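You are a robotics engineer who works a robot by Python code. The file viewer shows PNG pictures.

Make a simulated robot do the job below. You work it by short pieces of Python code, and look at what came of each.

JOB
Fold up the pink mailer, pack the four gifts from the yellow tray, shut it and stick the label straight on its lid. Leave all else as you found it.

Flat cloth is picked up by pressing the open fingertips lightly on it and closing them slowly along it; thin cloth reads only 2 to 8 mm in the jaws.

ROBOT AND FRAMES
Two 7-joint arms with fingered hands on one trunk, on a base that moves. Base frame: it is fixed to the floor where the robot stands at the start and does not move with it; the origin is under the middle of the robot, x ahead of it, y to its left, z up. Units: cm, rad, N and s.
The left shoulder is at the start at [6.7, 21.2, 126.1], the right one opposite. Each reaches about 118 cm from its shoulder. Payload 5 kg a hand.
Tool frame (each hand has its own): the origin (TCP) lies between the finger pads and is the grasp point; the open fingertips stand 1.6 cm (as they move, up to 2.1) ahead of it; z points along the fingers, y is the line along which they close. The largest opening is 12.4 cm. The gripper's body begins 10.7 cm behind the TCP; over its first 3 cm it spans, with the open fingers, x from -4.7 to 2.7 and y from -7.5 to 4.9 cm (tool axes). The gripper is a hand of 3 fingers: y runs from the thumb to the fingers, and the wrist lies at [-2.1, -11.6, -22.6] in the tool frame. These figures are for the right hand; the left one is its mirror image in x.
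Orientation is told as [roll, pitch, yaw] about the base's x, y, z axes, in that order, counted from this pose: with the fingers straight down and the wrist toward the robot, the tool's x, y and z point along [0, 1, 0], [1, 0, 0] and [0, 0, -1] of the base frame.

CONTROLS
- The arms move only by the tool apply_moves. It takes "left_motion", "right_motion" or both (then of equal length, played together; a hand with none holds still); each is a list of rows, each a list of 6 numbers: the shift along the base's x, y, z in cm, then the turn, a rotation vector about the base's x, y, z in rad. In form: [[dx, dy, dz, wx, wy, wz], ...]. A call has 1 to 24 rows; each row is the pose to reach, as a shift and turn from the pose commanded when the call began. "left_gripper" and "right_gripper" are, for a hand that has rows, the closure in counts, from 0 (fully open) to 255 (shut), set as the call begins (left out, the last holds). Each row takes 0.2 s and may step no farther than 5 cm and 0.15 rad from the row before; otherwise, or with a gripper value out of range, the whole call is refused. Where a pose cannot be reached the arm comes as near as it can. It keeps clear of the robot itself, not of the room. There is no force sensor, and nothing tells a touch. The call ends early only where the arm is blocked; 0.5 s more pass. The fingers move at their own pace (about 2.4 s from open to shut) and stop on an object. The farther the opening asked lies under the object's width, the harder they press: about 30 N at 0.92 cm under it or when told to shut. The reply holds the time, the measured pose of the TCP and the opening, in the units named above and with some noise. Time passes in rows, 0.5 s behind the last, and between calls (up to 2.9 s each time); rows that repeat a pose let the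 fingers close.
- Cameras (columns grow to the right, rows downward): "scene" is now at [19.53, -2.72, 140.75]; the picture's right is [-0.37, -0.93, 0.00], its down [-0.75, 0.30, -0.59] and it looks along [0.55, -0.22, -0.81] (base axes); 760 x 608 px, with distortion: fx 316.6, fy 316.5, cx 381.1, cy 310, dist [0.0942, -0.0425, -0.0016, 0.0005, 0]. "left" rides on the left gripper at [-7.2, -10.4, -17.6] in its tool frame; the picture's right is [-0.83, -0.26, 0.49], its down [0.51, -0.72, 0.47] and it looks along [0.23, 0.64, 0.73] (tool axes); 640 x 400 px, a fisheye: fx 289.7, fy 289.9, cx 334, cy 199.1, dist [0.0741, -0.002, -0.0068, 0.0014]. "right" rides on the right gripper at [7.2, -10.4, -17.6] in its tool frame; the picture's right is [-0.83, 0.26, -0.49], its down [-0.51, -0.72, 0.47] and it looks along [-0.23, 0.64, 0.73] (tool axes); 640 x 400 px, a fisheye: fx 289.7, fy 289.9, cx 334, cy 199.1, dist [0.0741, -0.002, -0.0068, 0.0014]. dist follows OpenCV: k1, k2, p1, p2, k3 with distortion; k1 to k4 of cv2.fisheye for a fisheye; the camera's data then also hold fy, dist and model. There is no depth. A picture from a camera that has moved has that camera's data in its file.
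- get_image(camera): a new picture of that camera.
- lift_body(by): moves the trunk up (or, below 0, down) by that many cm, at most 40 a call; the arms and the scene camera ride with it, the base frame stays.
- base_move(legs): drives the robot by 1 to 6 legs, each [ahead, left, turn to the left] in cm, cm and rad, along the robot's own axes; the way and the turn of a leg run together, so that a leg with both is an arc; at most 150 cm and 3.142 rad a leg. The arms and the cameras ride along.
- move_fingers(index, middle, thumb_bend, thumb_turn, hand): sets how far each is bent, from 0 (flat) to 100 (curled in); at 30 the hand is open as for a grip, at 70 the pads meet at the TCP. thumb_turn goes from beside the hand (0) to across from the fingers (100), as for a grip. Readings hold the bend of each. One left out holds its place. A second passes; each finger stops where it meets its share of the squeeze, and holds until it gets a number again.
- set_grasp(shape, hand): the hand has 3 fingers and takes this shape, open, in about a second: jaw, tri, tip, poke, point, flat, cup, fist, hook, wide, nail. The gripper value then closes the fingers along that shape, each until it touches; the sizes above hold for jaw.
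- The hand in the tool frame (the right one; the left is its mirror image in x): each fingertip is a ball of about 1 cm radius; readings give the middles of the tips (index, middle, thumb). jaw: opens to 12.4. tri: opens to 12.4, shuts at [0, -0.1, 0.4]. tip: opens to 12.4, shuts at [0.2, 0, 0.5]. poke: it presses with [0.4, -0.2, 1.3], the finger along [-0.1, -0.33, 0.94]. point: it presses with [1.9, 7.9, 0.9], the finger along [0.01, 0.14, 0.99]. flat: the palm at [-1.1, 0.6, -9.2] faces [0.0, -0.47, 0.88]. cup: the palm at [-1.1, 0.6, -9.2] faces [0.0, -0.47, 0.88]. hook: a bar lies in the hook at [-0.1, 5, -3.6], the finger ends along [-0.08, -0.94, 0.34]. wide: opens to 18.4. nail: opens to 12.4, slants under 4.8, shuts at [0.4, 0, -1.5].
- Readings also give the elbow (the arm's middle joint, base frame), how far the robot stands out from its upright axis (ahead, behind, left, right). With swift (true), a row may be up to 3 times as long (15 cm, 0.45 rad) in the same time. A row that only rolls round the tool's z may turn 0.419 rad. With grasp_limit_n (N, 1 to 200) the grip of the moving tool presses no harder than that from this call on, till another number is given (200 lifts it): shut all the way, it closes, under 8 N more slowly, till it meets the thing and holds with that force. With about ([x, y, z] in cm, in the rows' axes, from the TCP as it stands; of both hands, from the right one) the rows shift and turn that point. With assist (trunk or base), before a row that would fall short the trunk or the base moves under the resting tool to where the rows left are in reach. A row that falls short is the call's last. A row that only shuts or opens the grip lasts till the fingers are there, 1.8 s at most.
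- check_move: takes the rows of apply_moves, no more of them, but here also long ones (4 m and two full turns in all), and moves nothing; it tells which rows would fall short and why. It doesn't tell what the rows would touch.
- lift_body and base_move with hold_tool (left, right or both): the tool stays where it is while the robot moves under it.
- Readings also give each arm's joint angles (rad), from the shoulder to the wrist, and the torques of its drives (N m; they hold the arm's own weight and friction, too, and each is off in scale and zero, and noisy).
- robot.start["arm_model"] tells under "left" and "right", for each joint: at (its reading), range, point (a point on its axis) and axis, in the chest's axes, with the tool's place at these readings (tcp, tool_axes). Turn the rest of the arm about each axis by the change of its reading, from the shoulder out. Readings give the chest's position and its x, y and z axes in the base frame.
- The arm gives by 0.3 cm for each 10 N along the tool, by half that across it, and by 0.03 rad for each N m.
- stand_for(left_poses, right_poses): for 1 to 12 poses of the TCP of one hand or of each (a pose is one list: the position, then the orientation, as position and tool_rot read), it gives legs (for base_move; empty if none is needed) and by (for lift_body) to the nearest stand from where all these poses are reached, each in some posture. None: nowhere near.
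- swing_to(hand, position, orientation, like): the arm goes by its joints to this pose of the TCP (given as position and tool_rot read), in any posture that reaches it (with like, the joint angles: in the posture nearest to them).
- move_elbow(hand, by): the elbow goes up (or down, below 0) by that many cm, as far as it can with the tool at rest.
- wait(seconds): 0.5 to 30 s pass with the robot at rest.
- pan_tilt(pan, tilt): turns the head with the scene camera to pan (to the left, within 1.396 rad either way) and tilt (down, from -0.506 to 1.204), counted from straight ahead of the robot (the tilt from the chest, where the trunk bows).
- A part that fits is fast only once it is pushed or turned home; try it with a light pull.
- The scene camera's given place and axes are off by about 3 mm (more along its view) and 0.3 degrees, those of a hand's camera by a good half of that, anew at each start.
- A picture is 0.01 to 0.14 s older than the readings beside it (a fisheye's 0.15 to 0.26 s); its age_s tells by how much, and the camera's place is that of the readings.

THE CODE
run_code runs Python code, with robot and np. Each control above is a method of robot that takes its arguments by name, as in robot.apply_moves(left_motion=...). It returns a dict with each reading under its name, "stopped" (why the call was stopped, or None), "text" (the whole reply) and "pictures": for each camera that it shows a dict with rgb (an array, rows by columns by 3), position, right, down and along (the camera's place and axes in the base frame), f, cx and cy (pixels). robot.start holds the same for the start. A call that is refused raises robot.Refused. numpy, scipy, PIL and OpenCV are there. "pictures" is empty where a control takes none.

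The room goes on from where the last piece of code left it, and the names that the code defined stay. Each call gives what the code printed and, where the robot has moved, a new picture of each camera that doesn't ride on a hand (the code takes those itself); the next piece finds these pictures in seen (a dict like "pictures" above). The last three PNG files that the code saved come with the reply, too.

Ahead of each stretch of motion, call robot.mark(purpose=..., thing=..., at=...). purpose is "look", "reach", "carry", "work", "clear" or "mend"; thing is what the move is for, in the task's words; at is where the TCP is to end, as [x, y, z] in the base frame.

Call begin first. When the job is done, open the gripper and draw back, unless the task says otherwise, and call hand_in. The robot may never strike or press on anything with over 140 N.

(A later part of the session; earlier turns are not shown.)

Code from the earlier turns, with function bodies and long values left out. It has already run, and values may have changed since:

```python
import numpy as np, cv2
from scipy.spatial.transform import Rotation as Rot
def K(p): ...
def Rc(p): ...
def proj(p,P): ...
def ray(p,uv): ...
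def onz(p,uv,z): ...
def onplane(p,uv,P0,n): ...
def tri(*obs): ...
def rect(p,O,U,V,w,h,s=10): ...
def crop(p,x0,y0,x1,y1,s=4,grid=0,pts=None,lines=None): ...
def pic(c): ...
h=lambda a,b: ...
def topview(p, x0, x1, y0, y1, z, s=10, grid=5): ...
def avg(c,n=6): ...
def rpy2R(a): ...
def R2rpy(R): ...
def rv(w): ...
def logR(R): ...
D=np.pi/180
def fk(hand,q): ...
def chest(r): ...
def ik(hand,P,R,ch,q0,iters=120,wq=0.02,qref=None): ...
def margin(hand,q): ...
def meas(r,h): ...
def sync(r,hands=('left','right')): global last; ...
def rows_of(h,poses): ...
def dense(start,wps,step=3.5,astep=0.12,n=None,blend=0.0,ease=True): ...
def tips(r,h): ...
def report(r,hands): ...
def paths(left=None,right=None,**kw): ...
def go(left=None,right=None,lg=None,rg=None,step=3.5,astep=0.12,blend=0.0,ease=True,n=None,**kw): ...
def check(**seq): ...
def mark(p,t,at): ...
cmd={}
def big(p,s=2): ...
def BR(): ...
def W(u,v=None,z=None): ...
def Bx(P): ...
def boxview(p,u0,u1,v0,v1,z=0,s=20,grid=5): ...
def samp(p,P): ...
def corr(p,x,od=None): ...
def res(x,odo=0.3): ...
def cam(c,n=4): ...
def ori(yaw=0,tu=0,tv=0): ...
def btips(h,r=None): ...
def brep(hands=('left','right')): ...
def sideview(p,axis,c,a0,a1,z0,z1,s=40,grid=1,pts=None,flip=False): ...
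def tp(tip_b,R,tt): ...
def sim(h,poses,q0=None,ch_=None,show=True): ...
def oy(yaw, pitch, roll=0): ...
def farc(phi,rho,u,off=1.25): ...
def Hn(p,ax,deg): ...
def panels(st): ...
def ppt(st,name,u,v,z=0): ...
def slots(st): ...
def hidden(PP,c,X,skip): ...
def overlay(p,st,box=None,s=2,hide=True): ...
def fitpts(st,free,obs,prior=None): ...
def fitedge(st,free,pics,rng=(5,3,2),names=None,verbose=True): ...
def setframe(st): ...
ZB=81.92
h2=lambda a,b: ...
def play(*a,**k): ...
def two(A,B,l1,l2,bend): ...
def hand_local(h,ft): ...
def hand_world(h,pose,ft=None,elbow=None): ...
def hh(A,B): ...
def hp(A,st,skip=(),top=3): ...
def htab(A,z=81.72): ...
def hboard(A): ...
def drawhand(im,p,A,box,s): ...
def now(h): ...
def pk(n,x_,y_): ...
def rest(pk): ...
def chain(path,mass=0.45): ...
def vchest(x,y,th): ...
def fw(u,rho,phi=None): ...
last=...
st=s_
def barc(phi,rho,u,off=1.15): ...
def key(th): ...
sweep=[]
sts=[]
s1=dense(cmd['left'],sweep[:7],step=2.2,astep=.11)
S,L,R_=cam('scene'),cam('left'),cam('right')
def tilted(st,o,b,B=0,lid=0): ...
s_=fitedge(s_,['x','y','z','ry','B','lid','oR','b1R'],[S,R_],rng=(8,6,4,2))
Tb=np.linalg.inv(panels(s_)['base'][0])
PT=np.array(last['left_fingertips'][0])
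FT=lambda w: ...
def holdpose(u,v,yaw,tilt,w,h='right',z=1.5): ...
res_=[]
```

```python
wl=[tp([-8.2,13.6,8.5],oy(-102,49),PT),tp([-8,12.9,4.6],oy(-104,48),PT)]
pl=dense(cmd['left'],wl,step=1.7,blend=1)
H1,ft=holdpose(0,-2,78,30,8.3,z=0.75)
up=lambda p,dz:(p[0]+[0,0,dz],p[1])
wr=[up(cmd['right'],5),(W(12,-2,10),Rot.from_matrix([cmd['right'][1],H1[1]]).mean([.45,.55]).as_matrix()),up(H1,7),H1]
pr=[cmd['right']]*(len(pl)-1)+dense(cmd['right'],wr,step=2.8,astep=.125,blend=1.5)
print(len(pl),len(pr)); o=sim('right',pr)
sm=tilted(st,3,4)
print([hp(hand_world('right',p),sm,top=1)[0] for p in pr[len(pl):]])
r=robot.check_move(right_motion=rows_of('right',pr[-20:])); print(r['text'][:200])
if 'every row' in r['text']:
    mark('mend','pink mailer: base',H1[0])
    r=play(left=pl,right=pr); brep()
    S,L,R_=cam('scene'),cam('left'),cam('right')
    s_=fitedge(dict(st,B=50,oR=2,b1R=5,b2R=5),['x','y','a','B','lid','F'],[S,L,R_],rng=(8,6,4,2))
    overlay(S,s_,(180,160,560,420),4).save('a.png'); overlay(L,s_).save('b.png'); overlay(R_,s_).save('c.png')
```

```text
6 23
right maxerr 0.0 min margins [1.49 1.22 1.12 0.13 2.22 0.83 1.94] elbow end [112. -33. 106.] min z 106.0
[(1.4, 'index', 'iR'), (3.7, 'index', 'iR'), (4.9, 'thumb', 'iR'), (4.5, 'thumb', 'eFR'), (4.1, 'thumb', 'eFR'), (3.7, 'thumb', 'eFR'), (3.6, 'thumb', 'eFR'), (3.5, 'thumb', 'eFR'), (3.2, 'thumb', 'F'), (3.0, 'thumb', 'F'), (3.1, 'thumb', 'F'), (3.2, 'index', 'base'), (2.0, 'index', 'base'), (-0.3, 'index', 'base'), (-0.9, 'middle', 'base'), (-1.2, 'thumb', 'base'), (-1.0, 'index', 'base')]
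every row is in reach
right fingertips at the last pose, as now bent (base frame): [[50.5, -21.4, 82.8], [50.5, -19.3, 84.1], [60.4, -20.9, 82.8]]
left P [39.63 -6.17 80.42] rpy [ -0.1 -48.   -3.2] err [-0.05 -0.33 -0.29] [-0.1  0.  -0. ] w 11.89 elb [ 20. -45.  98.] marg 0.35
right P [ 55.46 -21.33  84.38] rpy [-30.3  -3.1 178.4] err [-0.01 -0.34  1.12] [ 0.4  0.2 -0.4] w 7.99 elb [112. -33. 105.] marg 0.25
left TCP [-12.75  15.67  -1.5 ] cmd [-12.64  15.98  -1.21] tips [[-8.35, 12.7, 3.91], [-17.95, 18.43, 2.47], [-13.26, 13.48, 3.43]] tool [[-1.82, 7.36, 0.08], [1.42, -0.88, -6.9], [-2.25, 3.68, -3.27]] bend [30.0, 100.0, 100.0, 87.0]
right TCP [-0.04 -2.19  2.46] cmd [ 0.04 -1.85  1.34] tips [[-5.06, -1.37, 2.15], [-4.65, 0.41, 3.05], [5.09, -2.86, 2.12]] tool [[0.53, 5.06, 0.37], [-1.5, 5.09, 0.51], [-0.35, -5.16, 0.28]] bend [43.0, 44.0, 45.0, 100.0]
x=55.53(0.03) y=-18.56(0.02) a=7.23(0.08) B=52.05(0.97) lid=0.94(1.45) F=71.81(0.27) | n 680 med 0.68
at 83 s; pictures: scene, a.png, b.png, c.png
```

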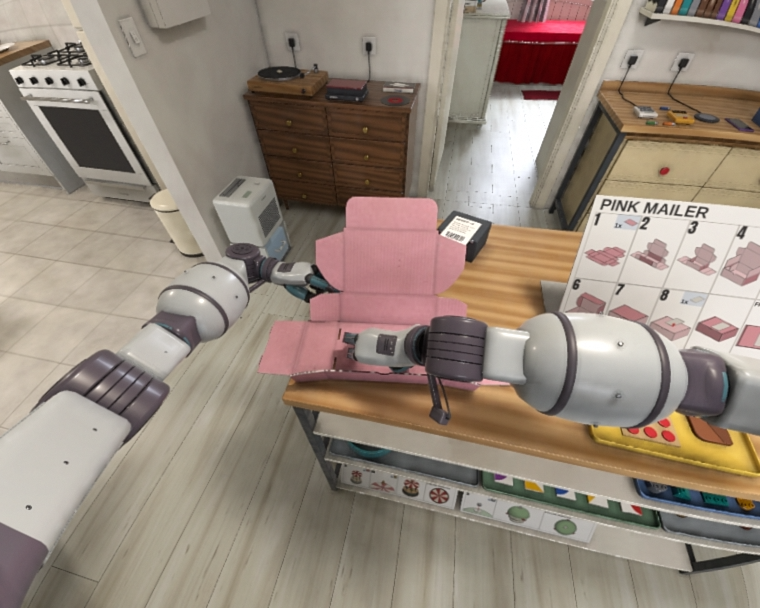

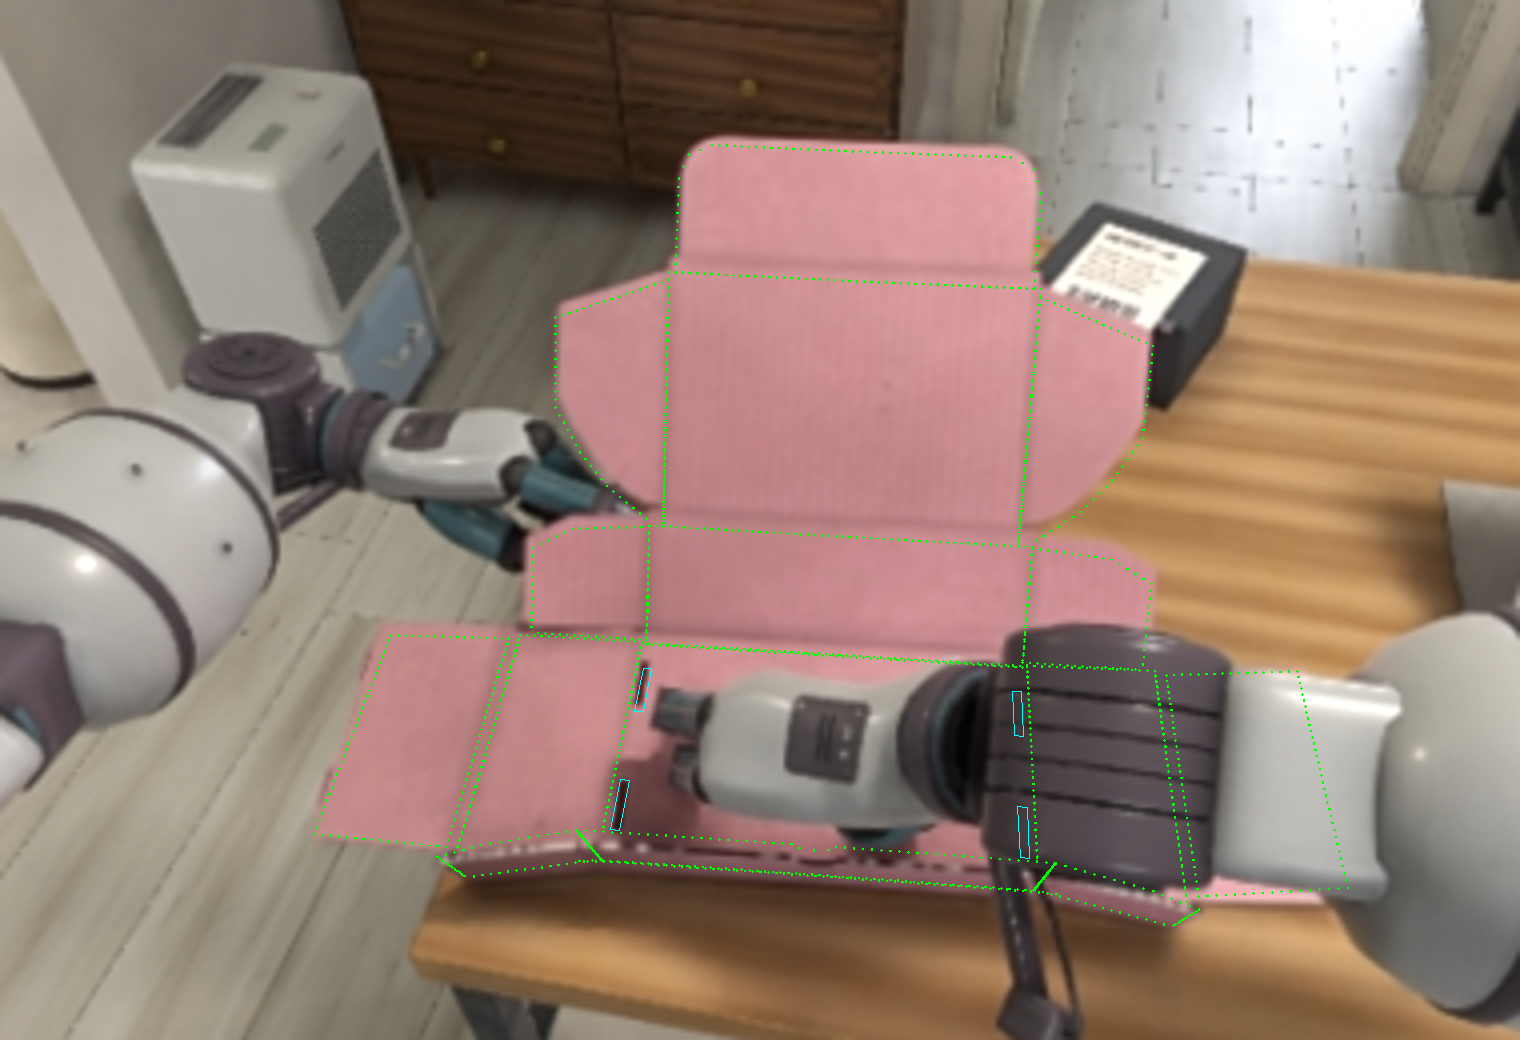

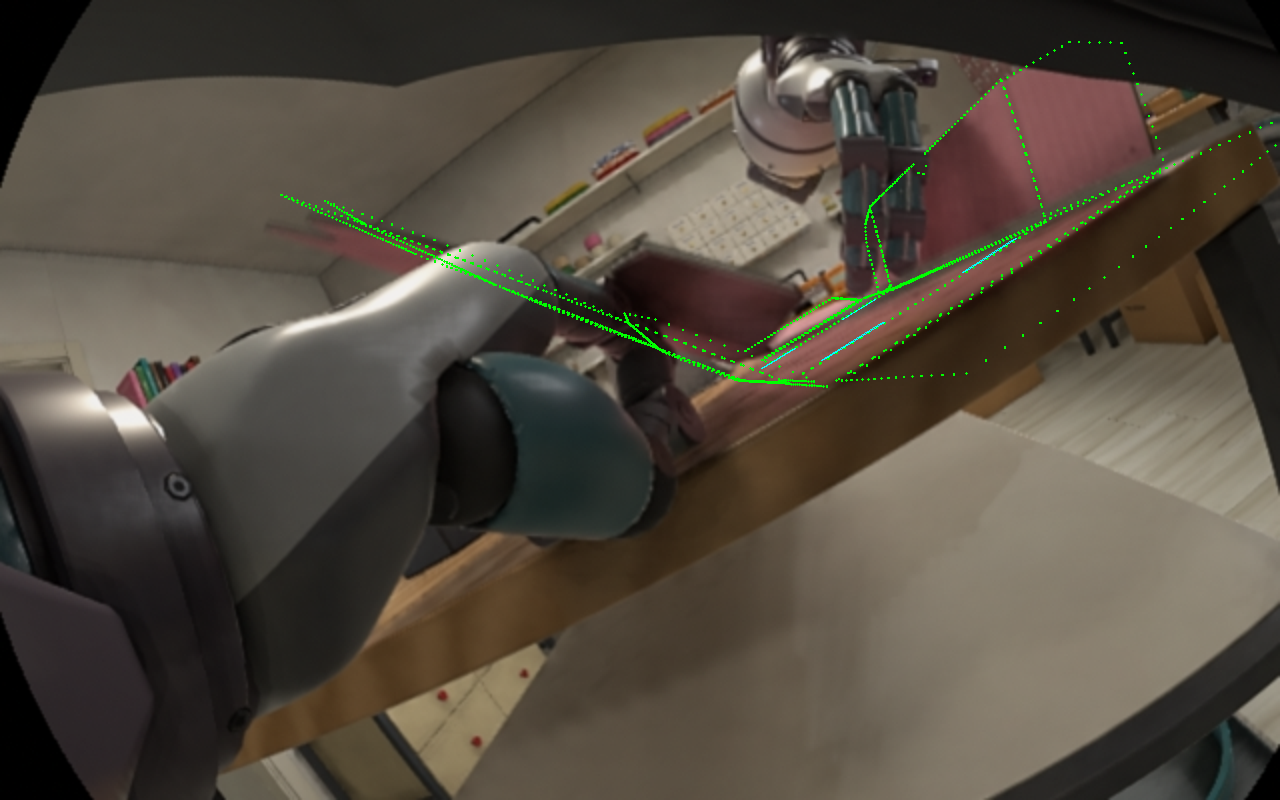

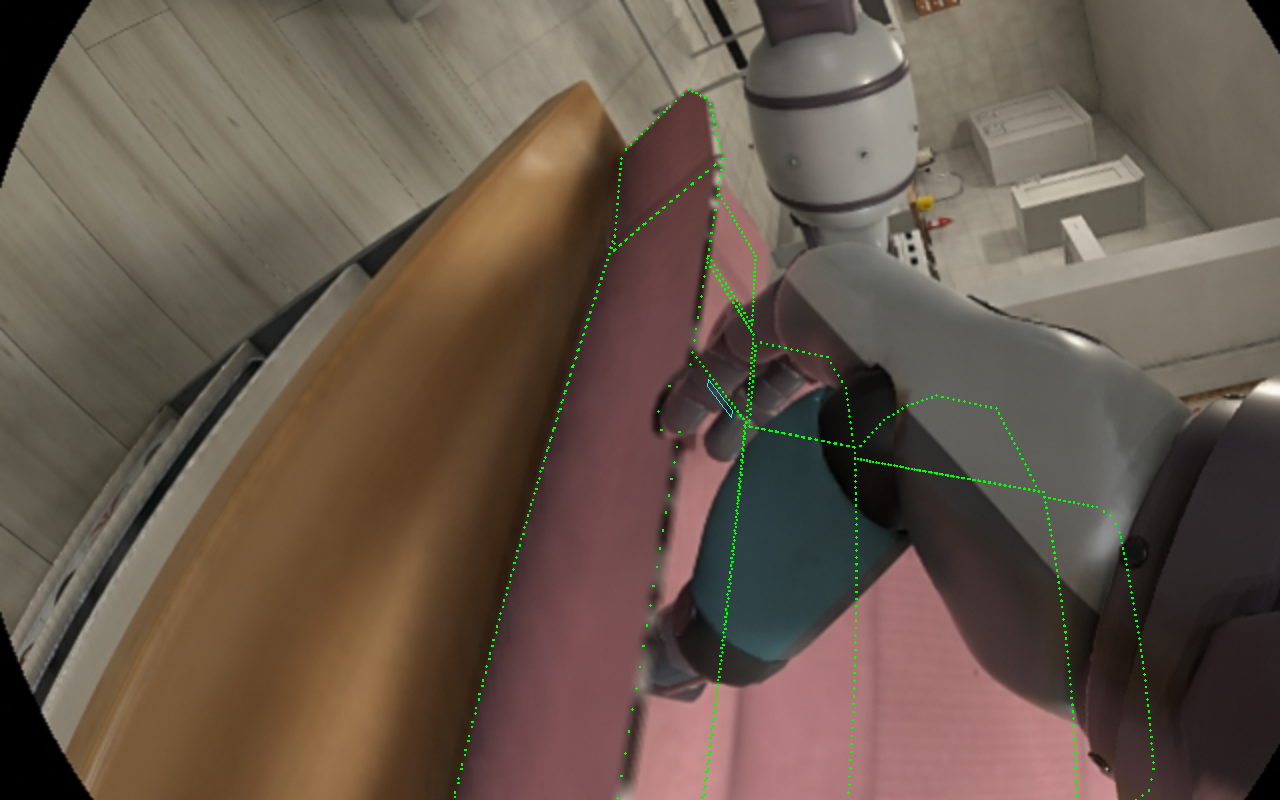

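```python
s_=dict(s_,rx=5,z=ZB+.6,B=45,F=76,y=s_['y']-.2)
s_=fitedge(s_,['x','y','z','a','rx','ry','B','lid','F','eBL'],[S,L,R_],rng=(6,4,3,2))
overlay(S,s_,(180,160,560,420),4).save('a.png'); overlay(L,s_).save('b.png')
setframe(s_); brep(); print(last['left_joint torques'],last['right_joint torques'])
print(hp(now('left'),s_,top=6),htab(now('left')))
```

```text
x=55.72(0.02) y=-19.07(0.02) z=83.23(0.02) a=7.47(0.08) rx=4.28(0.12) ry=0.16(0.07) B=34.81(0.74) lid=14.04(0.97) F=73.93(0.30) eBL=-1.38(0.54) | n 1001 med 0.5
left TCP [-14.27  14.88  -1.5 ] cmd [-14.18  15.21  -1.21] tips [[-9.71, 12.17, 3.91], [-19.62, 17.34, 2.47], [-14.65, 12.67, 3.43]] tool [[-1.82, 7.36, 0.08], [1.42, -0.88, -6.9], [-2.25, 3.68, -3.27]] bend [30.0, 100.0, 100.0, 87.0]
right TCP [-0.55 -2.21  2.46] cmd [-0.49 -1.87  1.34] tips [[-5.61, -1.67, 2.15], [-5.31, 0.12, 3.05], [4.61, -2.58, 2.12]] tool [[0.53, 5.06, 0.37], [-1.5, 5.09, 0.51], [-0.35, -5.16, 0.28]] bend [43.0, 44.0, 45.0, 100.0]
[52.29, 9.4, 13.7, 9.94, 3.2, -1.26, 0.29] [23.99, 7.62, 4.08, 1.22, 1.3, -0.54, -0.05]
[(-0.9, 'index', 'eBL'), (-0.6, 'index', 'B'), (0.3, 'index', 'dL'), (0.3, 'index', 'lid'), (0.8, 'thumb', 'eBL'), (2.3, 'middle', 'dL')] (0.1, 'thumb')
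at 83 s; pictures: a.png, b.png
```

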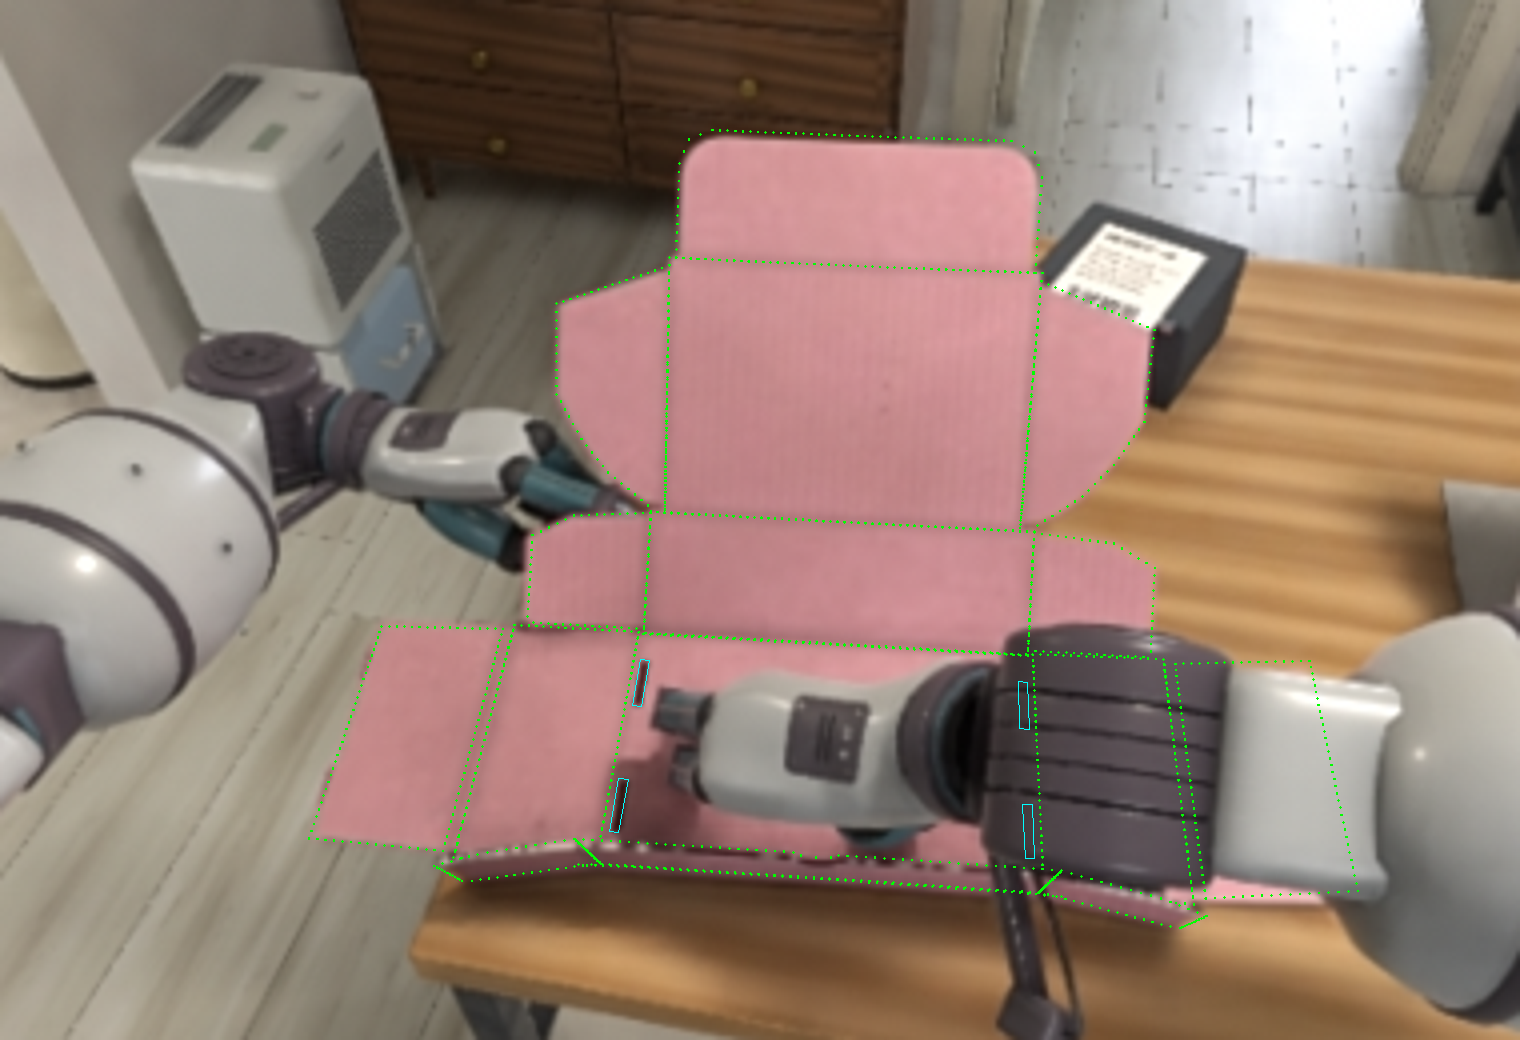

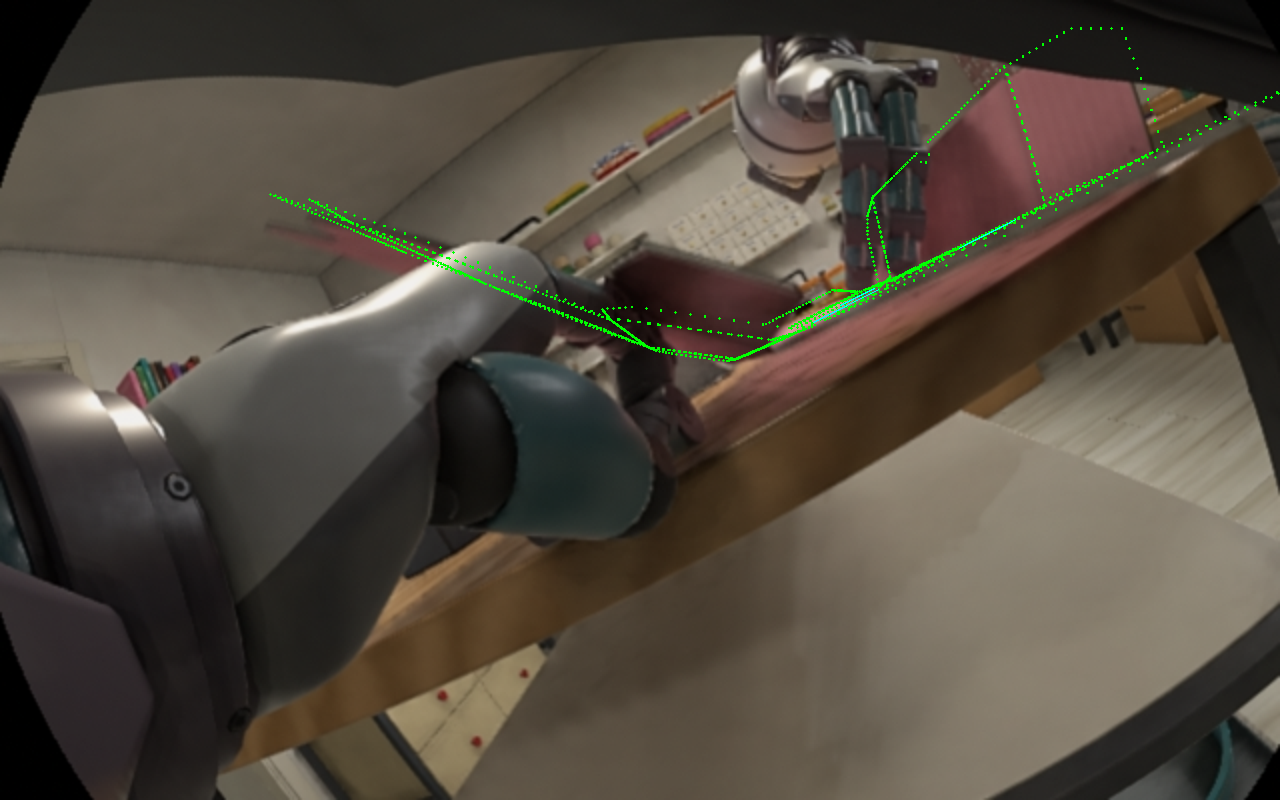

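```python
for rx in (0,2,4,6,8):
    s1=dict(s_,rx=rx,ry=0,z=ZB+.08+7.43*np.sin(rx*D),B=48-rx,lid=0,eBL=0,y=-18.5,F=76)
    s1=fitedge(s1,['x','y','a','B','F'],[S,R_],rng=(4,3,2)); 
    if rx==4: s4=s1
s_=s4
overlay(L,s_,(280,50,640,260),4,hide=False).save('b.png'); overlay(S,s_,(180,160,560,420),4).save('a.png')
```

```text
x=55.62(0.03) y=-18.52(0.02) a=7.43(0.09) B=51.98(0.51) F=72.16(0.26) | n 461 med 0.66
x=55.62(0.03) y=-18.44(0.02) a=7.43(0.09) B=50.50(0.35) F=73.54(0.26) | n 619 med 0.84
x=55.52(0.02) y=-18.47(0.02) a=7.21(0.08) B=46.03(0.26) F=71.75(0.29) | n 658 med 0.5
x=55.58(0.02) y=-18.78(0.02) a=7.14(0.07) B=40.89(0.23) F=77.00(0.32) | n 657 med 0.36
x=55.65(0.02) y=-19.01(0.02) a=7.20(0.08) B=35.73(0.20) F=80.04(0.34) | n 638 med 0.42
at 83 s; pictures: b.png, a.png
```

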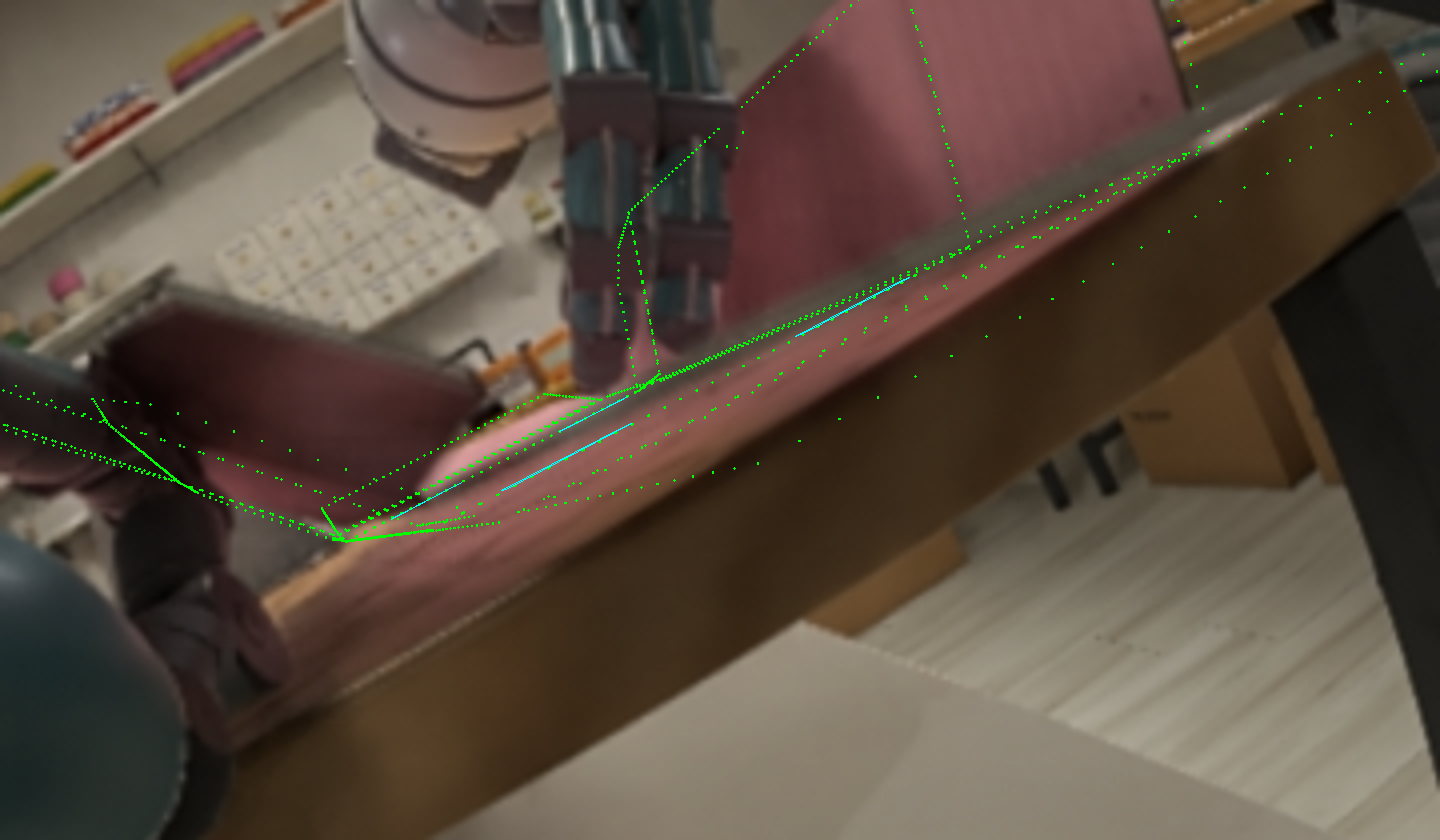

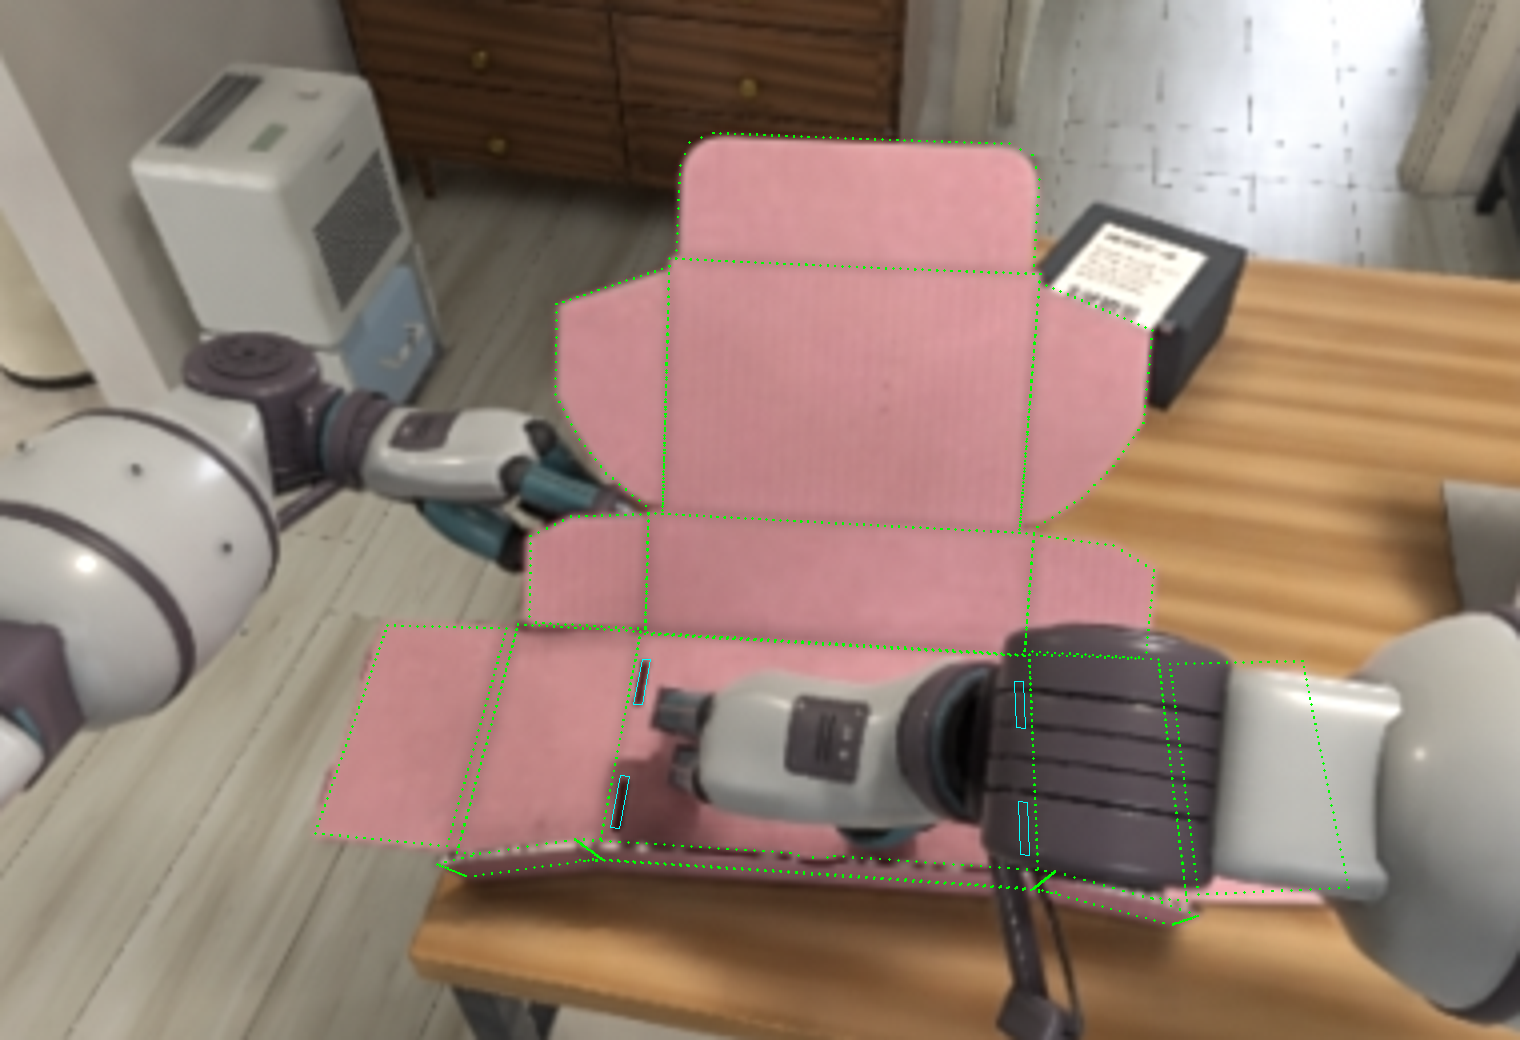

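```python
st=dict(st,x=55.6,y=-18.75,a=7.2,B=45,F=77,oR=2,b1R=5,b2R=5); setframe(st); PT=np.array([-1.87,7.83,0.01])
print(Bx(cmd['left'][0]+cmd['left'][1]@PT).round(2))
wl=[];RH=now('right')
for phi in (58,68,78,88,98,106,114,123):
    rho=np.interp(phi,[58,90,123],[5.4,5.9,6.1]); u=np.interp(phi,[58,78,98,123],[-9,-7.5,-6,-4.5])
    yaw=np.interp(phi,[58,80,100,123],[-108,-111,-109,-100]); pit=np.interp(phi,[58,78,98,123],[44,37,26,14])
    p=tp(barc(phi,rho,u),oy(yaw,pit),PT); wl.append(p)
    A=hand_world('left',p); m=A[0]!='index'; B_=tuple(a[m] for a in A)
    print(phi,barc(phi,rho,u).round(1),hp(tuple(a[~m] for a in A),dict(st,B=phi),top=2),hp(B_,dict(st,B=phi),top=2),htab(B_),hp(RH,dict(st,B=phi),skip=['base','F'],top=1))
pl=dense(cmd['left'],wl,step=1.2,astep=.08); o=sim('left',pl)
r=robot.check_move(left_motion=rows_of('left',pl)); print(len(pl),r['text'][:200])
```

```text
[-9.36 12.02  4.6 ]
58 [-9.  11.3  3.9] [(0.1, 'index', 'B'), (0.2, 'index', 'eBL')] [(1.4, 'thumb', 'eBL'), (2.2, 'palm', 'dL')] (0.1, 'thumb') [(5.1, 'index', 'oL')]
68 [-8.2 10.6  4.6] [(0.3, 'index', 'B'), (0.4, 'index', 'lid')] [(1.4, 'thumb', 'eBL'), (2.1, 'palm', 'dL')] (1.3, 'thumb') [(5.1, 'index', 'oL')]
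78 [-7.5  9.7  5.2] [(0.3, 'index', 'B'), (0.5, 'index', 'lid')] [(1.5, 'thumb', 'eBL'), (1.8, 'thumb', 'B')] (2.3, 'thumb') [(5.1, 'index', 'oL')]
88 [-6.8  8.8  5.7] [(0.3, 'index', 'B'), (0.6, 'index', 'lid')] [(1.4, 'thumb', 'eBL'), (1.5, 'thumb', 'B')] (3.5, 'thumb') [(5.1, 'index', 'oL')]
98 [-6.   7.7  6. ] [(0.2, 'index', 'B'), (0.7, 'index', 'lid')] [(1.4, 'thumb', 'B'), (1.4, 'thumb', 'eBL')] (4.4, 'thumb') [(5.1, 'index', 'oL')]
106 [-5.5  6.9  6. ] [(0.1, 'index', 'B'), (0.7, 'index', 'lid')] [(1.4, 'thumb', 'B'), (1.4, 'thumb', 'dL')] (4.9, 'thumb') [(5.1, 'index', 'oL')]
114 [-5.   6.   5.9] [(0.0, 'index', 'B'), (0.7, 'index', 'lid')] [(1.4, 'thumb', 'B'), (1.4, 'thumb', 'dL')] (5.3, 'thumb') [(4.4, 'palm', 'lid')]
123 [-4.5  5.1  5.6] [(-0.0, 'index', 'B'), (0.7, 'index', 'lid')] [(1.3, 'thumb', 'B'), (1.3, 'thumb', 'eBL')] (5.6, 'thumb') [(0.3, 'wrist', 'tuck')]
left maxerr 0.0 min margins [1.61 0.78 1.62 0.64 0.59 0.24 1.18] elbow end [ 11. -50. 103.] min z 98.0
12 every row is in reach
left fingertips at the last pose, as now bent (base frame): [[50.7, -14.5, 87.8], [40.5, -10.7, 92.2], [45.7, -14.7, 89.9]]
at 83 s; pictures: scene
```

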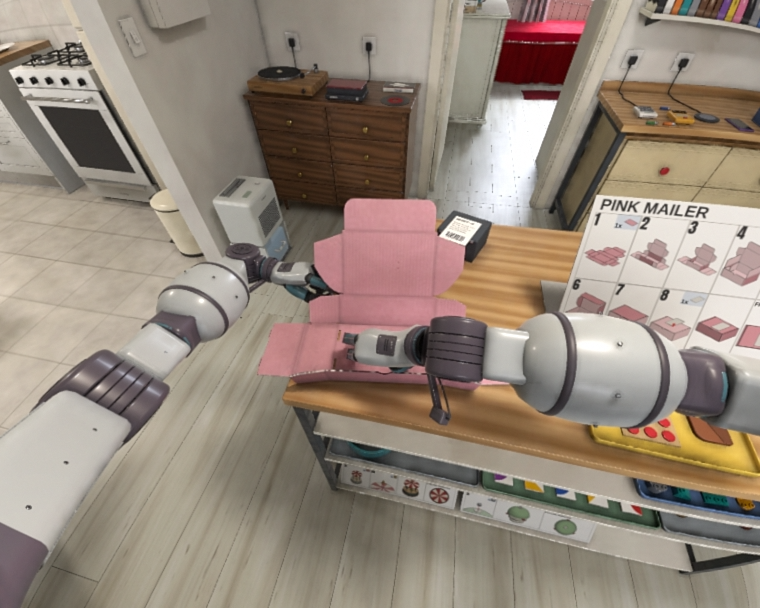

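```python
wl[0]=tp([-9,11.2,4.15],oy(-108,42),PT)
pl=dense(cmd['left'],wl,step=1.2,astep=.08)
mark('work','pink mailer: back wall',wl[-1][0])
r=play(left=pl); brep(); print(last['left_joint torques'],last['right_joint torques'])
S,L,R_=cam('scene'),cam('left'),cam('right')
s_=fitedge(dict(st,B=117),['x','y','a','B','lid'],[S,L,R_],rng=(8,6,4,2))
overlay(S,s_,(180,160,560,420),4).save('a.png'); overlay(L,s_).save('b.png'); overlay(R_,s_).save('c.png')
```

```text
left P [ 43.01 -12.19  85.8 ] rpy [ -0.3 -14.4  -2. ] err [ 0.01 -0.15  0.12] [-0.4 -0.4  0.7] w 0.0 elb [ 11. -51. 103.] marg 0.68
left TCP [-11.67   8.09   3.88] cmd [-11.66   8.23   3.76] tips [[-4.41, 4.87, 5.97], [-13.97, 9.94, 10.33], [-9.32, 5.45, 7.98]] tool [[-2.01, 7.96, -0.1], [1.42, -0.88, -6.9], [-2.25, 3.68, -3.27]] bend [27.0, 100.0, 100.0, 87.0]
right TCP [-0.5  -2.52  2.15] cmd [-0.41 -2.2   1.34] tips [[-5.62, -2.36, 1.57], [-5.31, -0.28, 2.69], [4.66, -2.97, 1.61]] tool [[0.88, 5.06, 0.42], [-1.5, 5.09, 0.51], [-0.07, -5.19, 0.4]] bend [43.0, 44.0, 44.0, 99.0]
[40.83, 13.1, 19.04, 7.52, 1.66, -0.8, 0.04] [29.35, 8.4, 7.78, 2.29, 0.26, 0.19, 0.18]
x=55.69(0.02) y=-19.06(0.02) a=9.52(0.07) B=114.87(0.21) lid=5.53(0.29) | n 832 med 0.65
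at 86 s; pictures: scene, a.png, b.png, c.png
```

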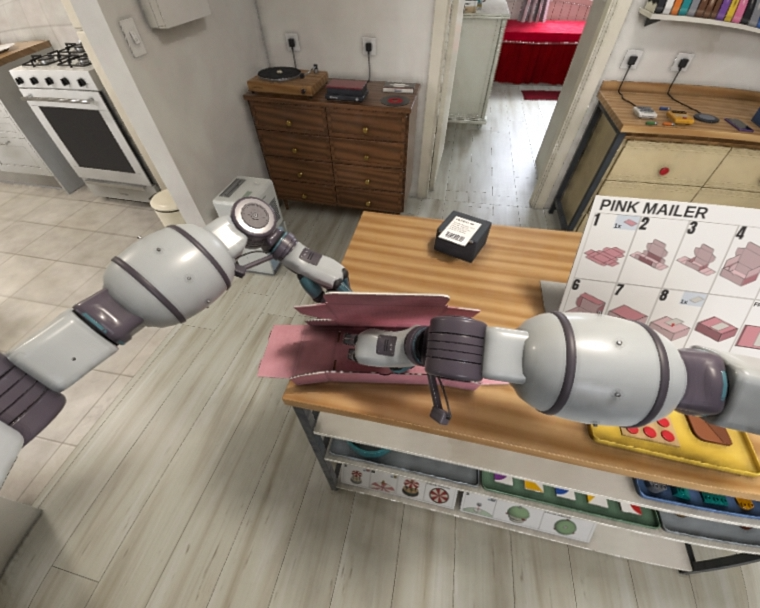

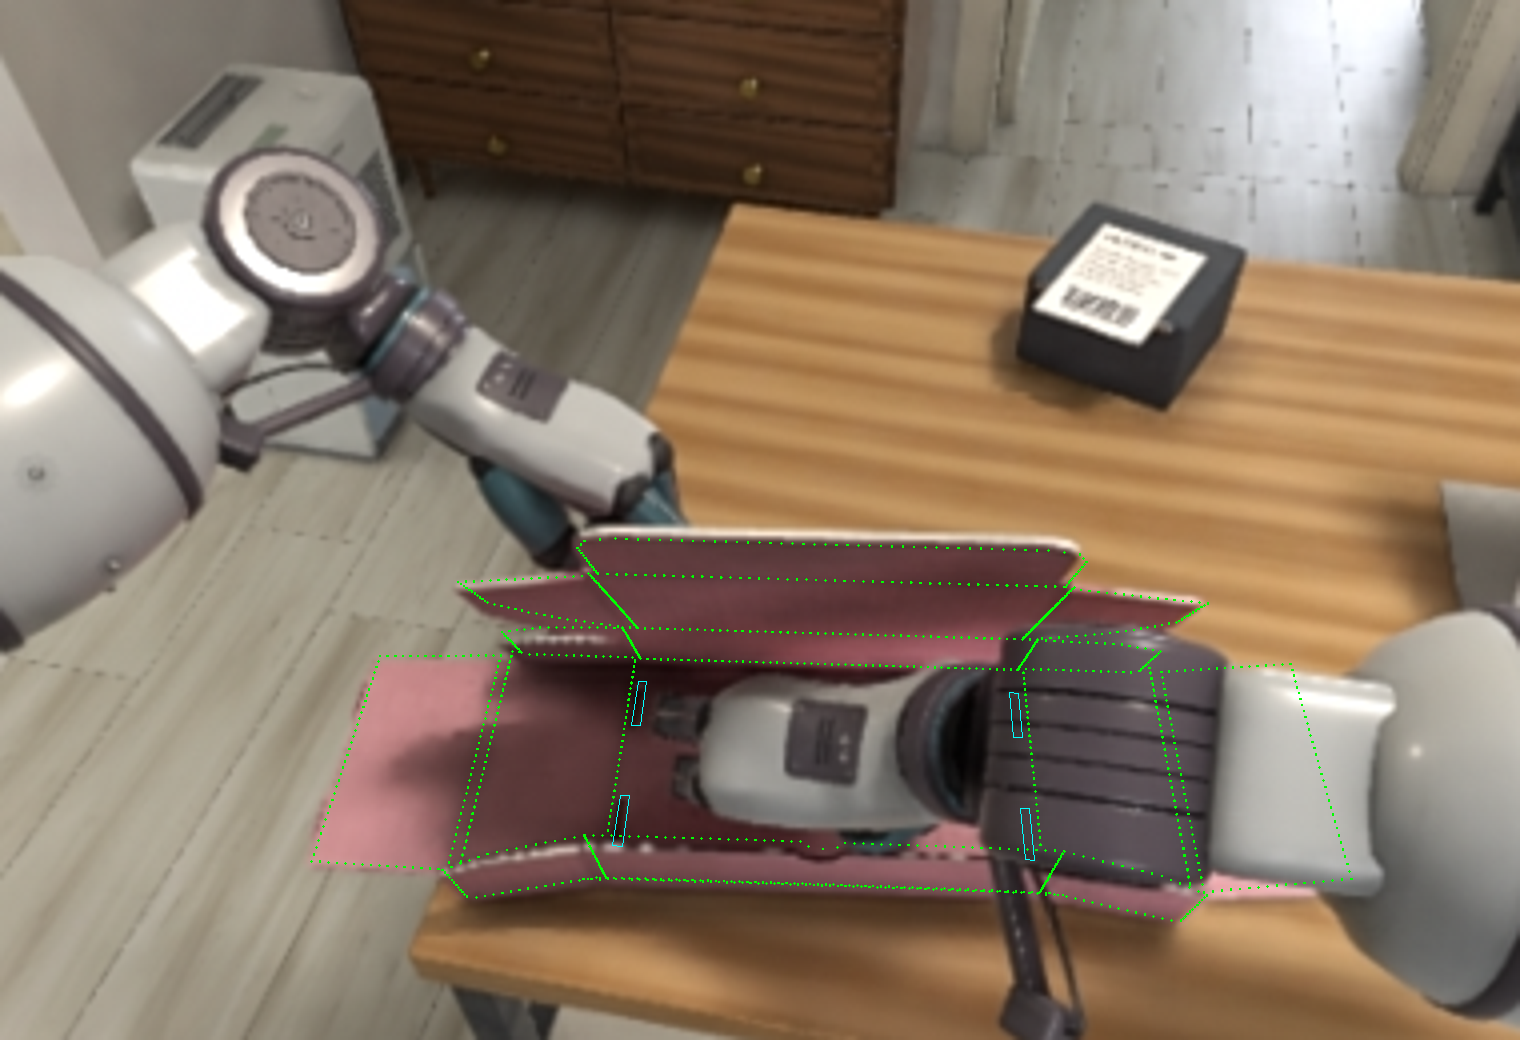

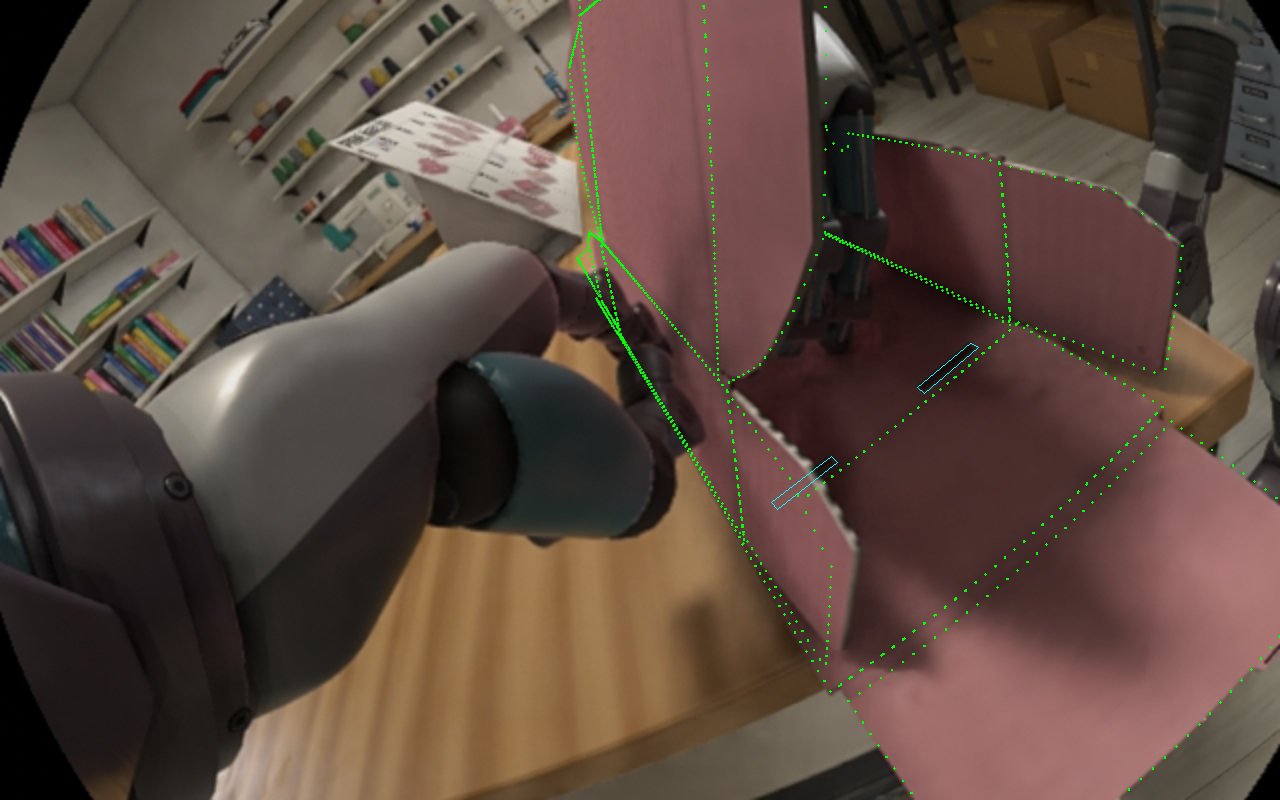

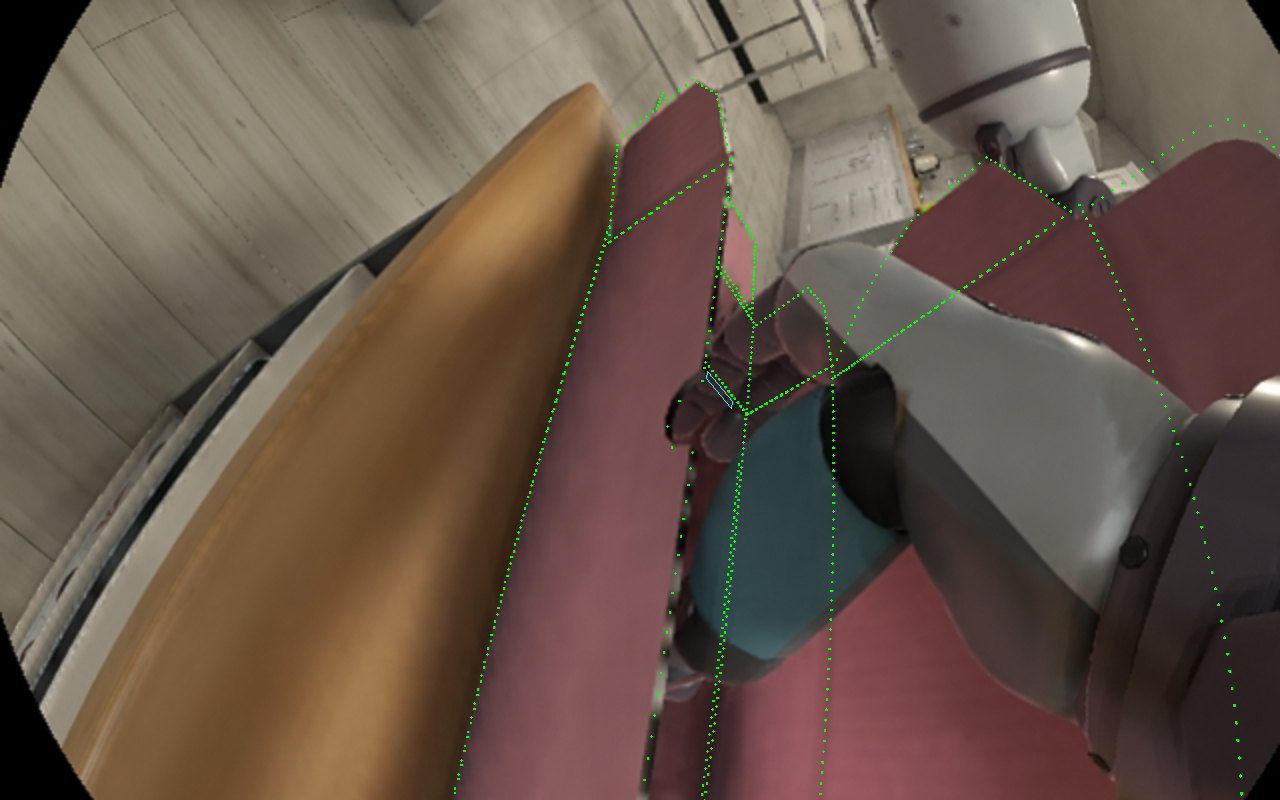

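```python
s_=fitedge(dict(s_,B=120,lid=0),['x','y','a','B','F'],[S,L,R_],rng=(3,2)); st=dict(s_); setframe(st); brep(['left'])
def nailproj(R,n):
    a=R@[0,.14,.99]; d=R@[0,.99,-.14]; l=R[:,0]; return 1.1*(a@n+d@n)+.65*abs(l@n)
def oru(yaw,pit,ru): return rv(BR()@[ru*D,0,0])@oy(yaw,pit)
for phi in (126,147):
    n=BR()@[0,-np.sin(phi*D),np.cos(phi*D)]; out=[]
    for yaw in (-105,-95,-85):
        for pit in (10,16,22,28):
            for ru in (0,-12,-24,-36):
                R=oru(yaw,pit,ru); A=hand_world('left',tp(barc(phi,6.1,-4,1.1),R,PT)); m=A[0]!='index'
                c=hp(tuple(a[m] for a in A),dict(st,B=phi,eBL=-10 if phi>140 else 0),top=1)[0]
                out.append((round(min(1-nailproj(R,n),c[0]/3),2),yaw,pit,ru,round(nailproj(R,n),2),c))
    for x_ in sorted(out,reverse=True)[:6]: print(phi,x_)
print(nailproj(cmd['left'][1],BR()@[0,-np.sin(120*D),np.cos(120*D)]))
```

```text
x=55.63(0.02) y=-18.99(0.01) a=9.85(0.07) B=119.07(0.05) F=76.55(0.20) | n 798 med 0.6
left TCP [-11.27   8.85   3.88] cmd [-11.26   9.     3.76] tips [[-4.17, 5.31, 5.97], [-13.49, 10.81, 10.33], [-9.04, 6.11, 7.98]] tool [[-2.01, 7.96, -0.1], [1.42, -0.88, -6.9], [-2.25, 3.68, -3.27]] bend [27.0, 100.0, 100.0, 87.0]
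126 (0.2, -95, 16, -36, np.float64(0.77), (0.6, 'thumb', 'B'))
126 (np.float64(0.17), -85, 10, -36, np.float64(0.83), (0.9, 'thumb', 'B'))
126 (np.float64(0.16), -105, 16, -36, np.float64(0.84), (0.9, 'thumb', 'B'))
126 (np.float64(0.14), -105, 22, -24, np.float64(0.86), (0.6, 'thumb', 'B'))
126 (np.float64(0.13), -85, 10, -24, np.float64(0.87), (0.6, 'thumb', 'B'))
126 (np.float64(0.13), -95, 16, -24, np.float64(0.87), (0.6, 'thumb', 'B'))
147 (np.float64(0.28), -105, 10, -36, np.float64(0.72), (1.0, 'thumb', 'B'))
147 (np.float64(0.27), -95, 10, -36, np.float64(0.73), (1.1, 'thumb', 'B'))
147 (np.float64(0.26), -85, 10, -36, np.float64(0.74), (1.1, 'thumb', 'B'))
147 (np.float64(0.22), -85, 10, -24, np.float64(0.78), (1.0, 'thumb', 'B'))
147 (0.2, -105, 16, -24, np.float64(0.71), (0.6, 'thumb', 'B'))
147 (np.float64(0.18), -95, 10, -24, np.float64(0.82), (1.2, 'thumb', 'B'))
1.1241298947831484
at 86 s; pictures: none, as the robot has not moved
```

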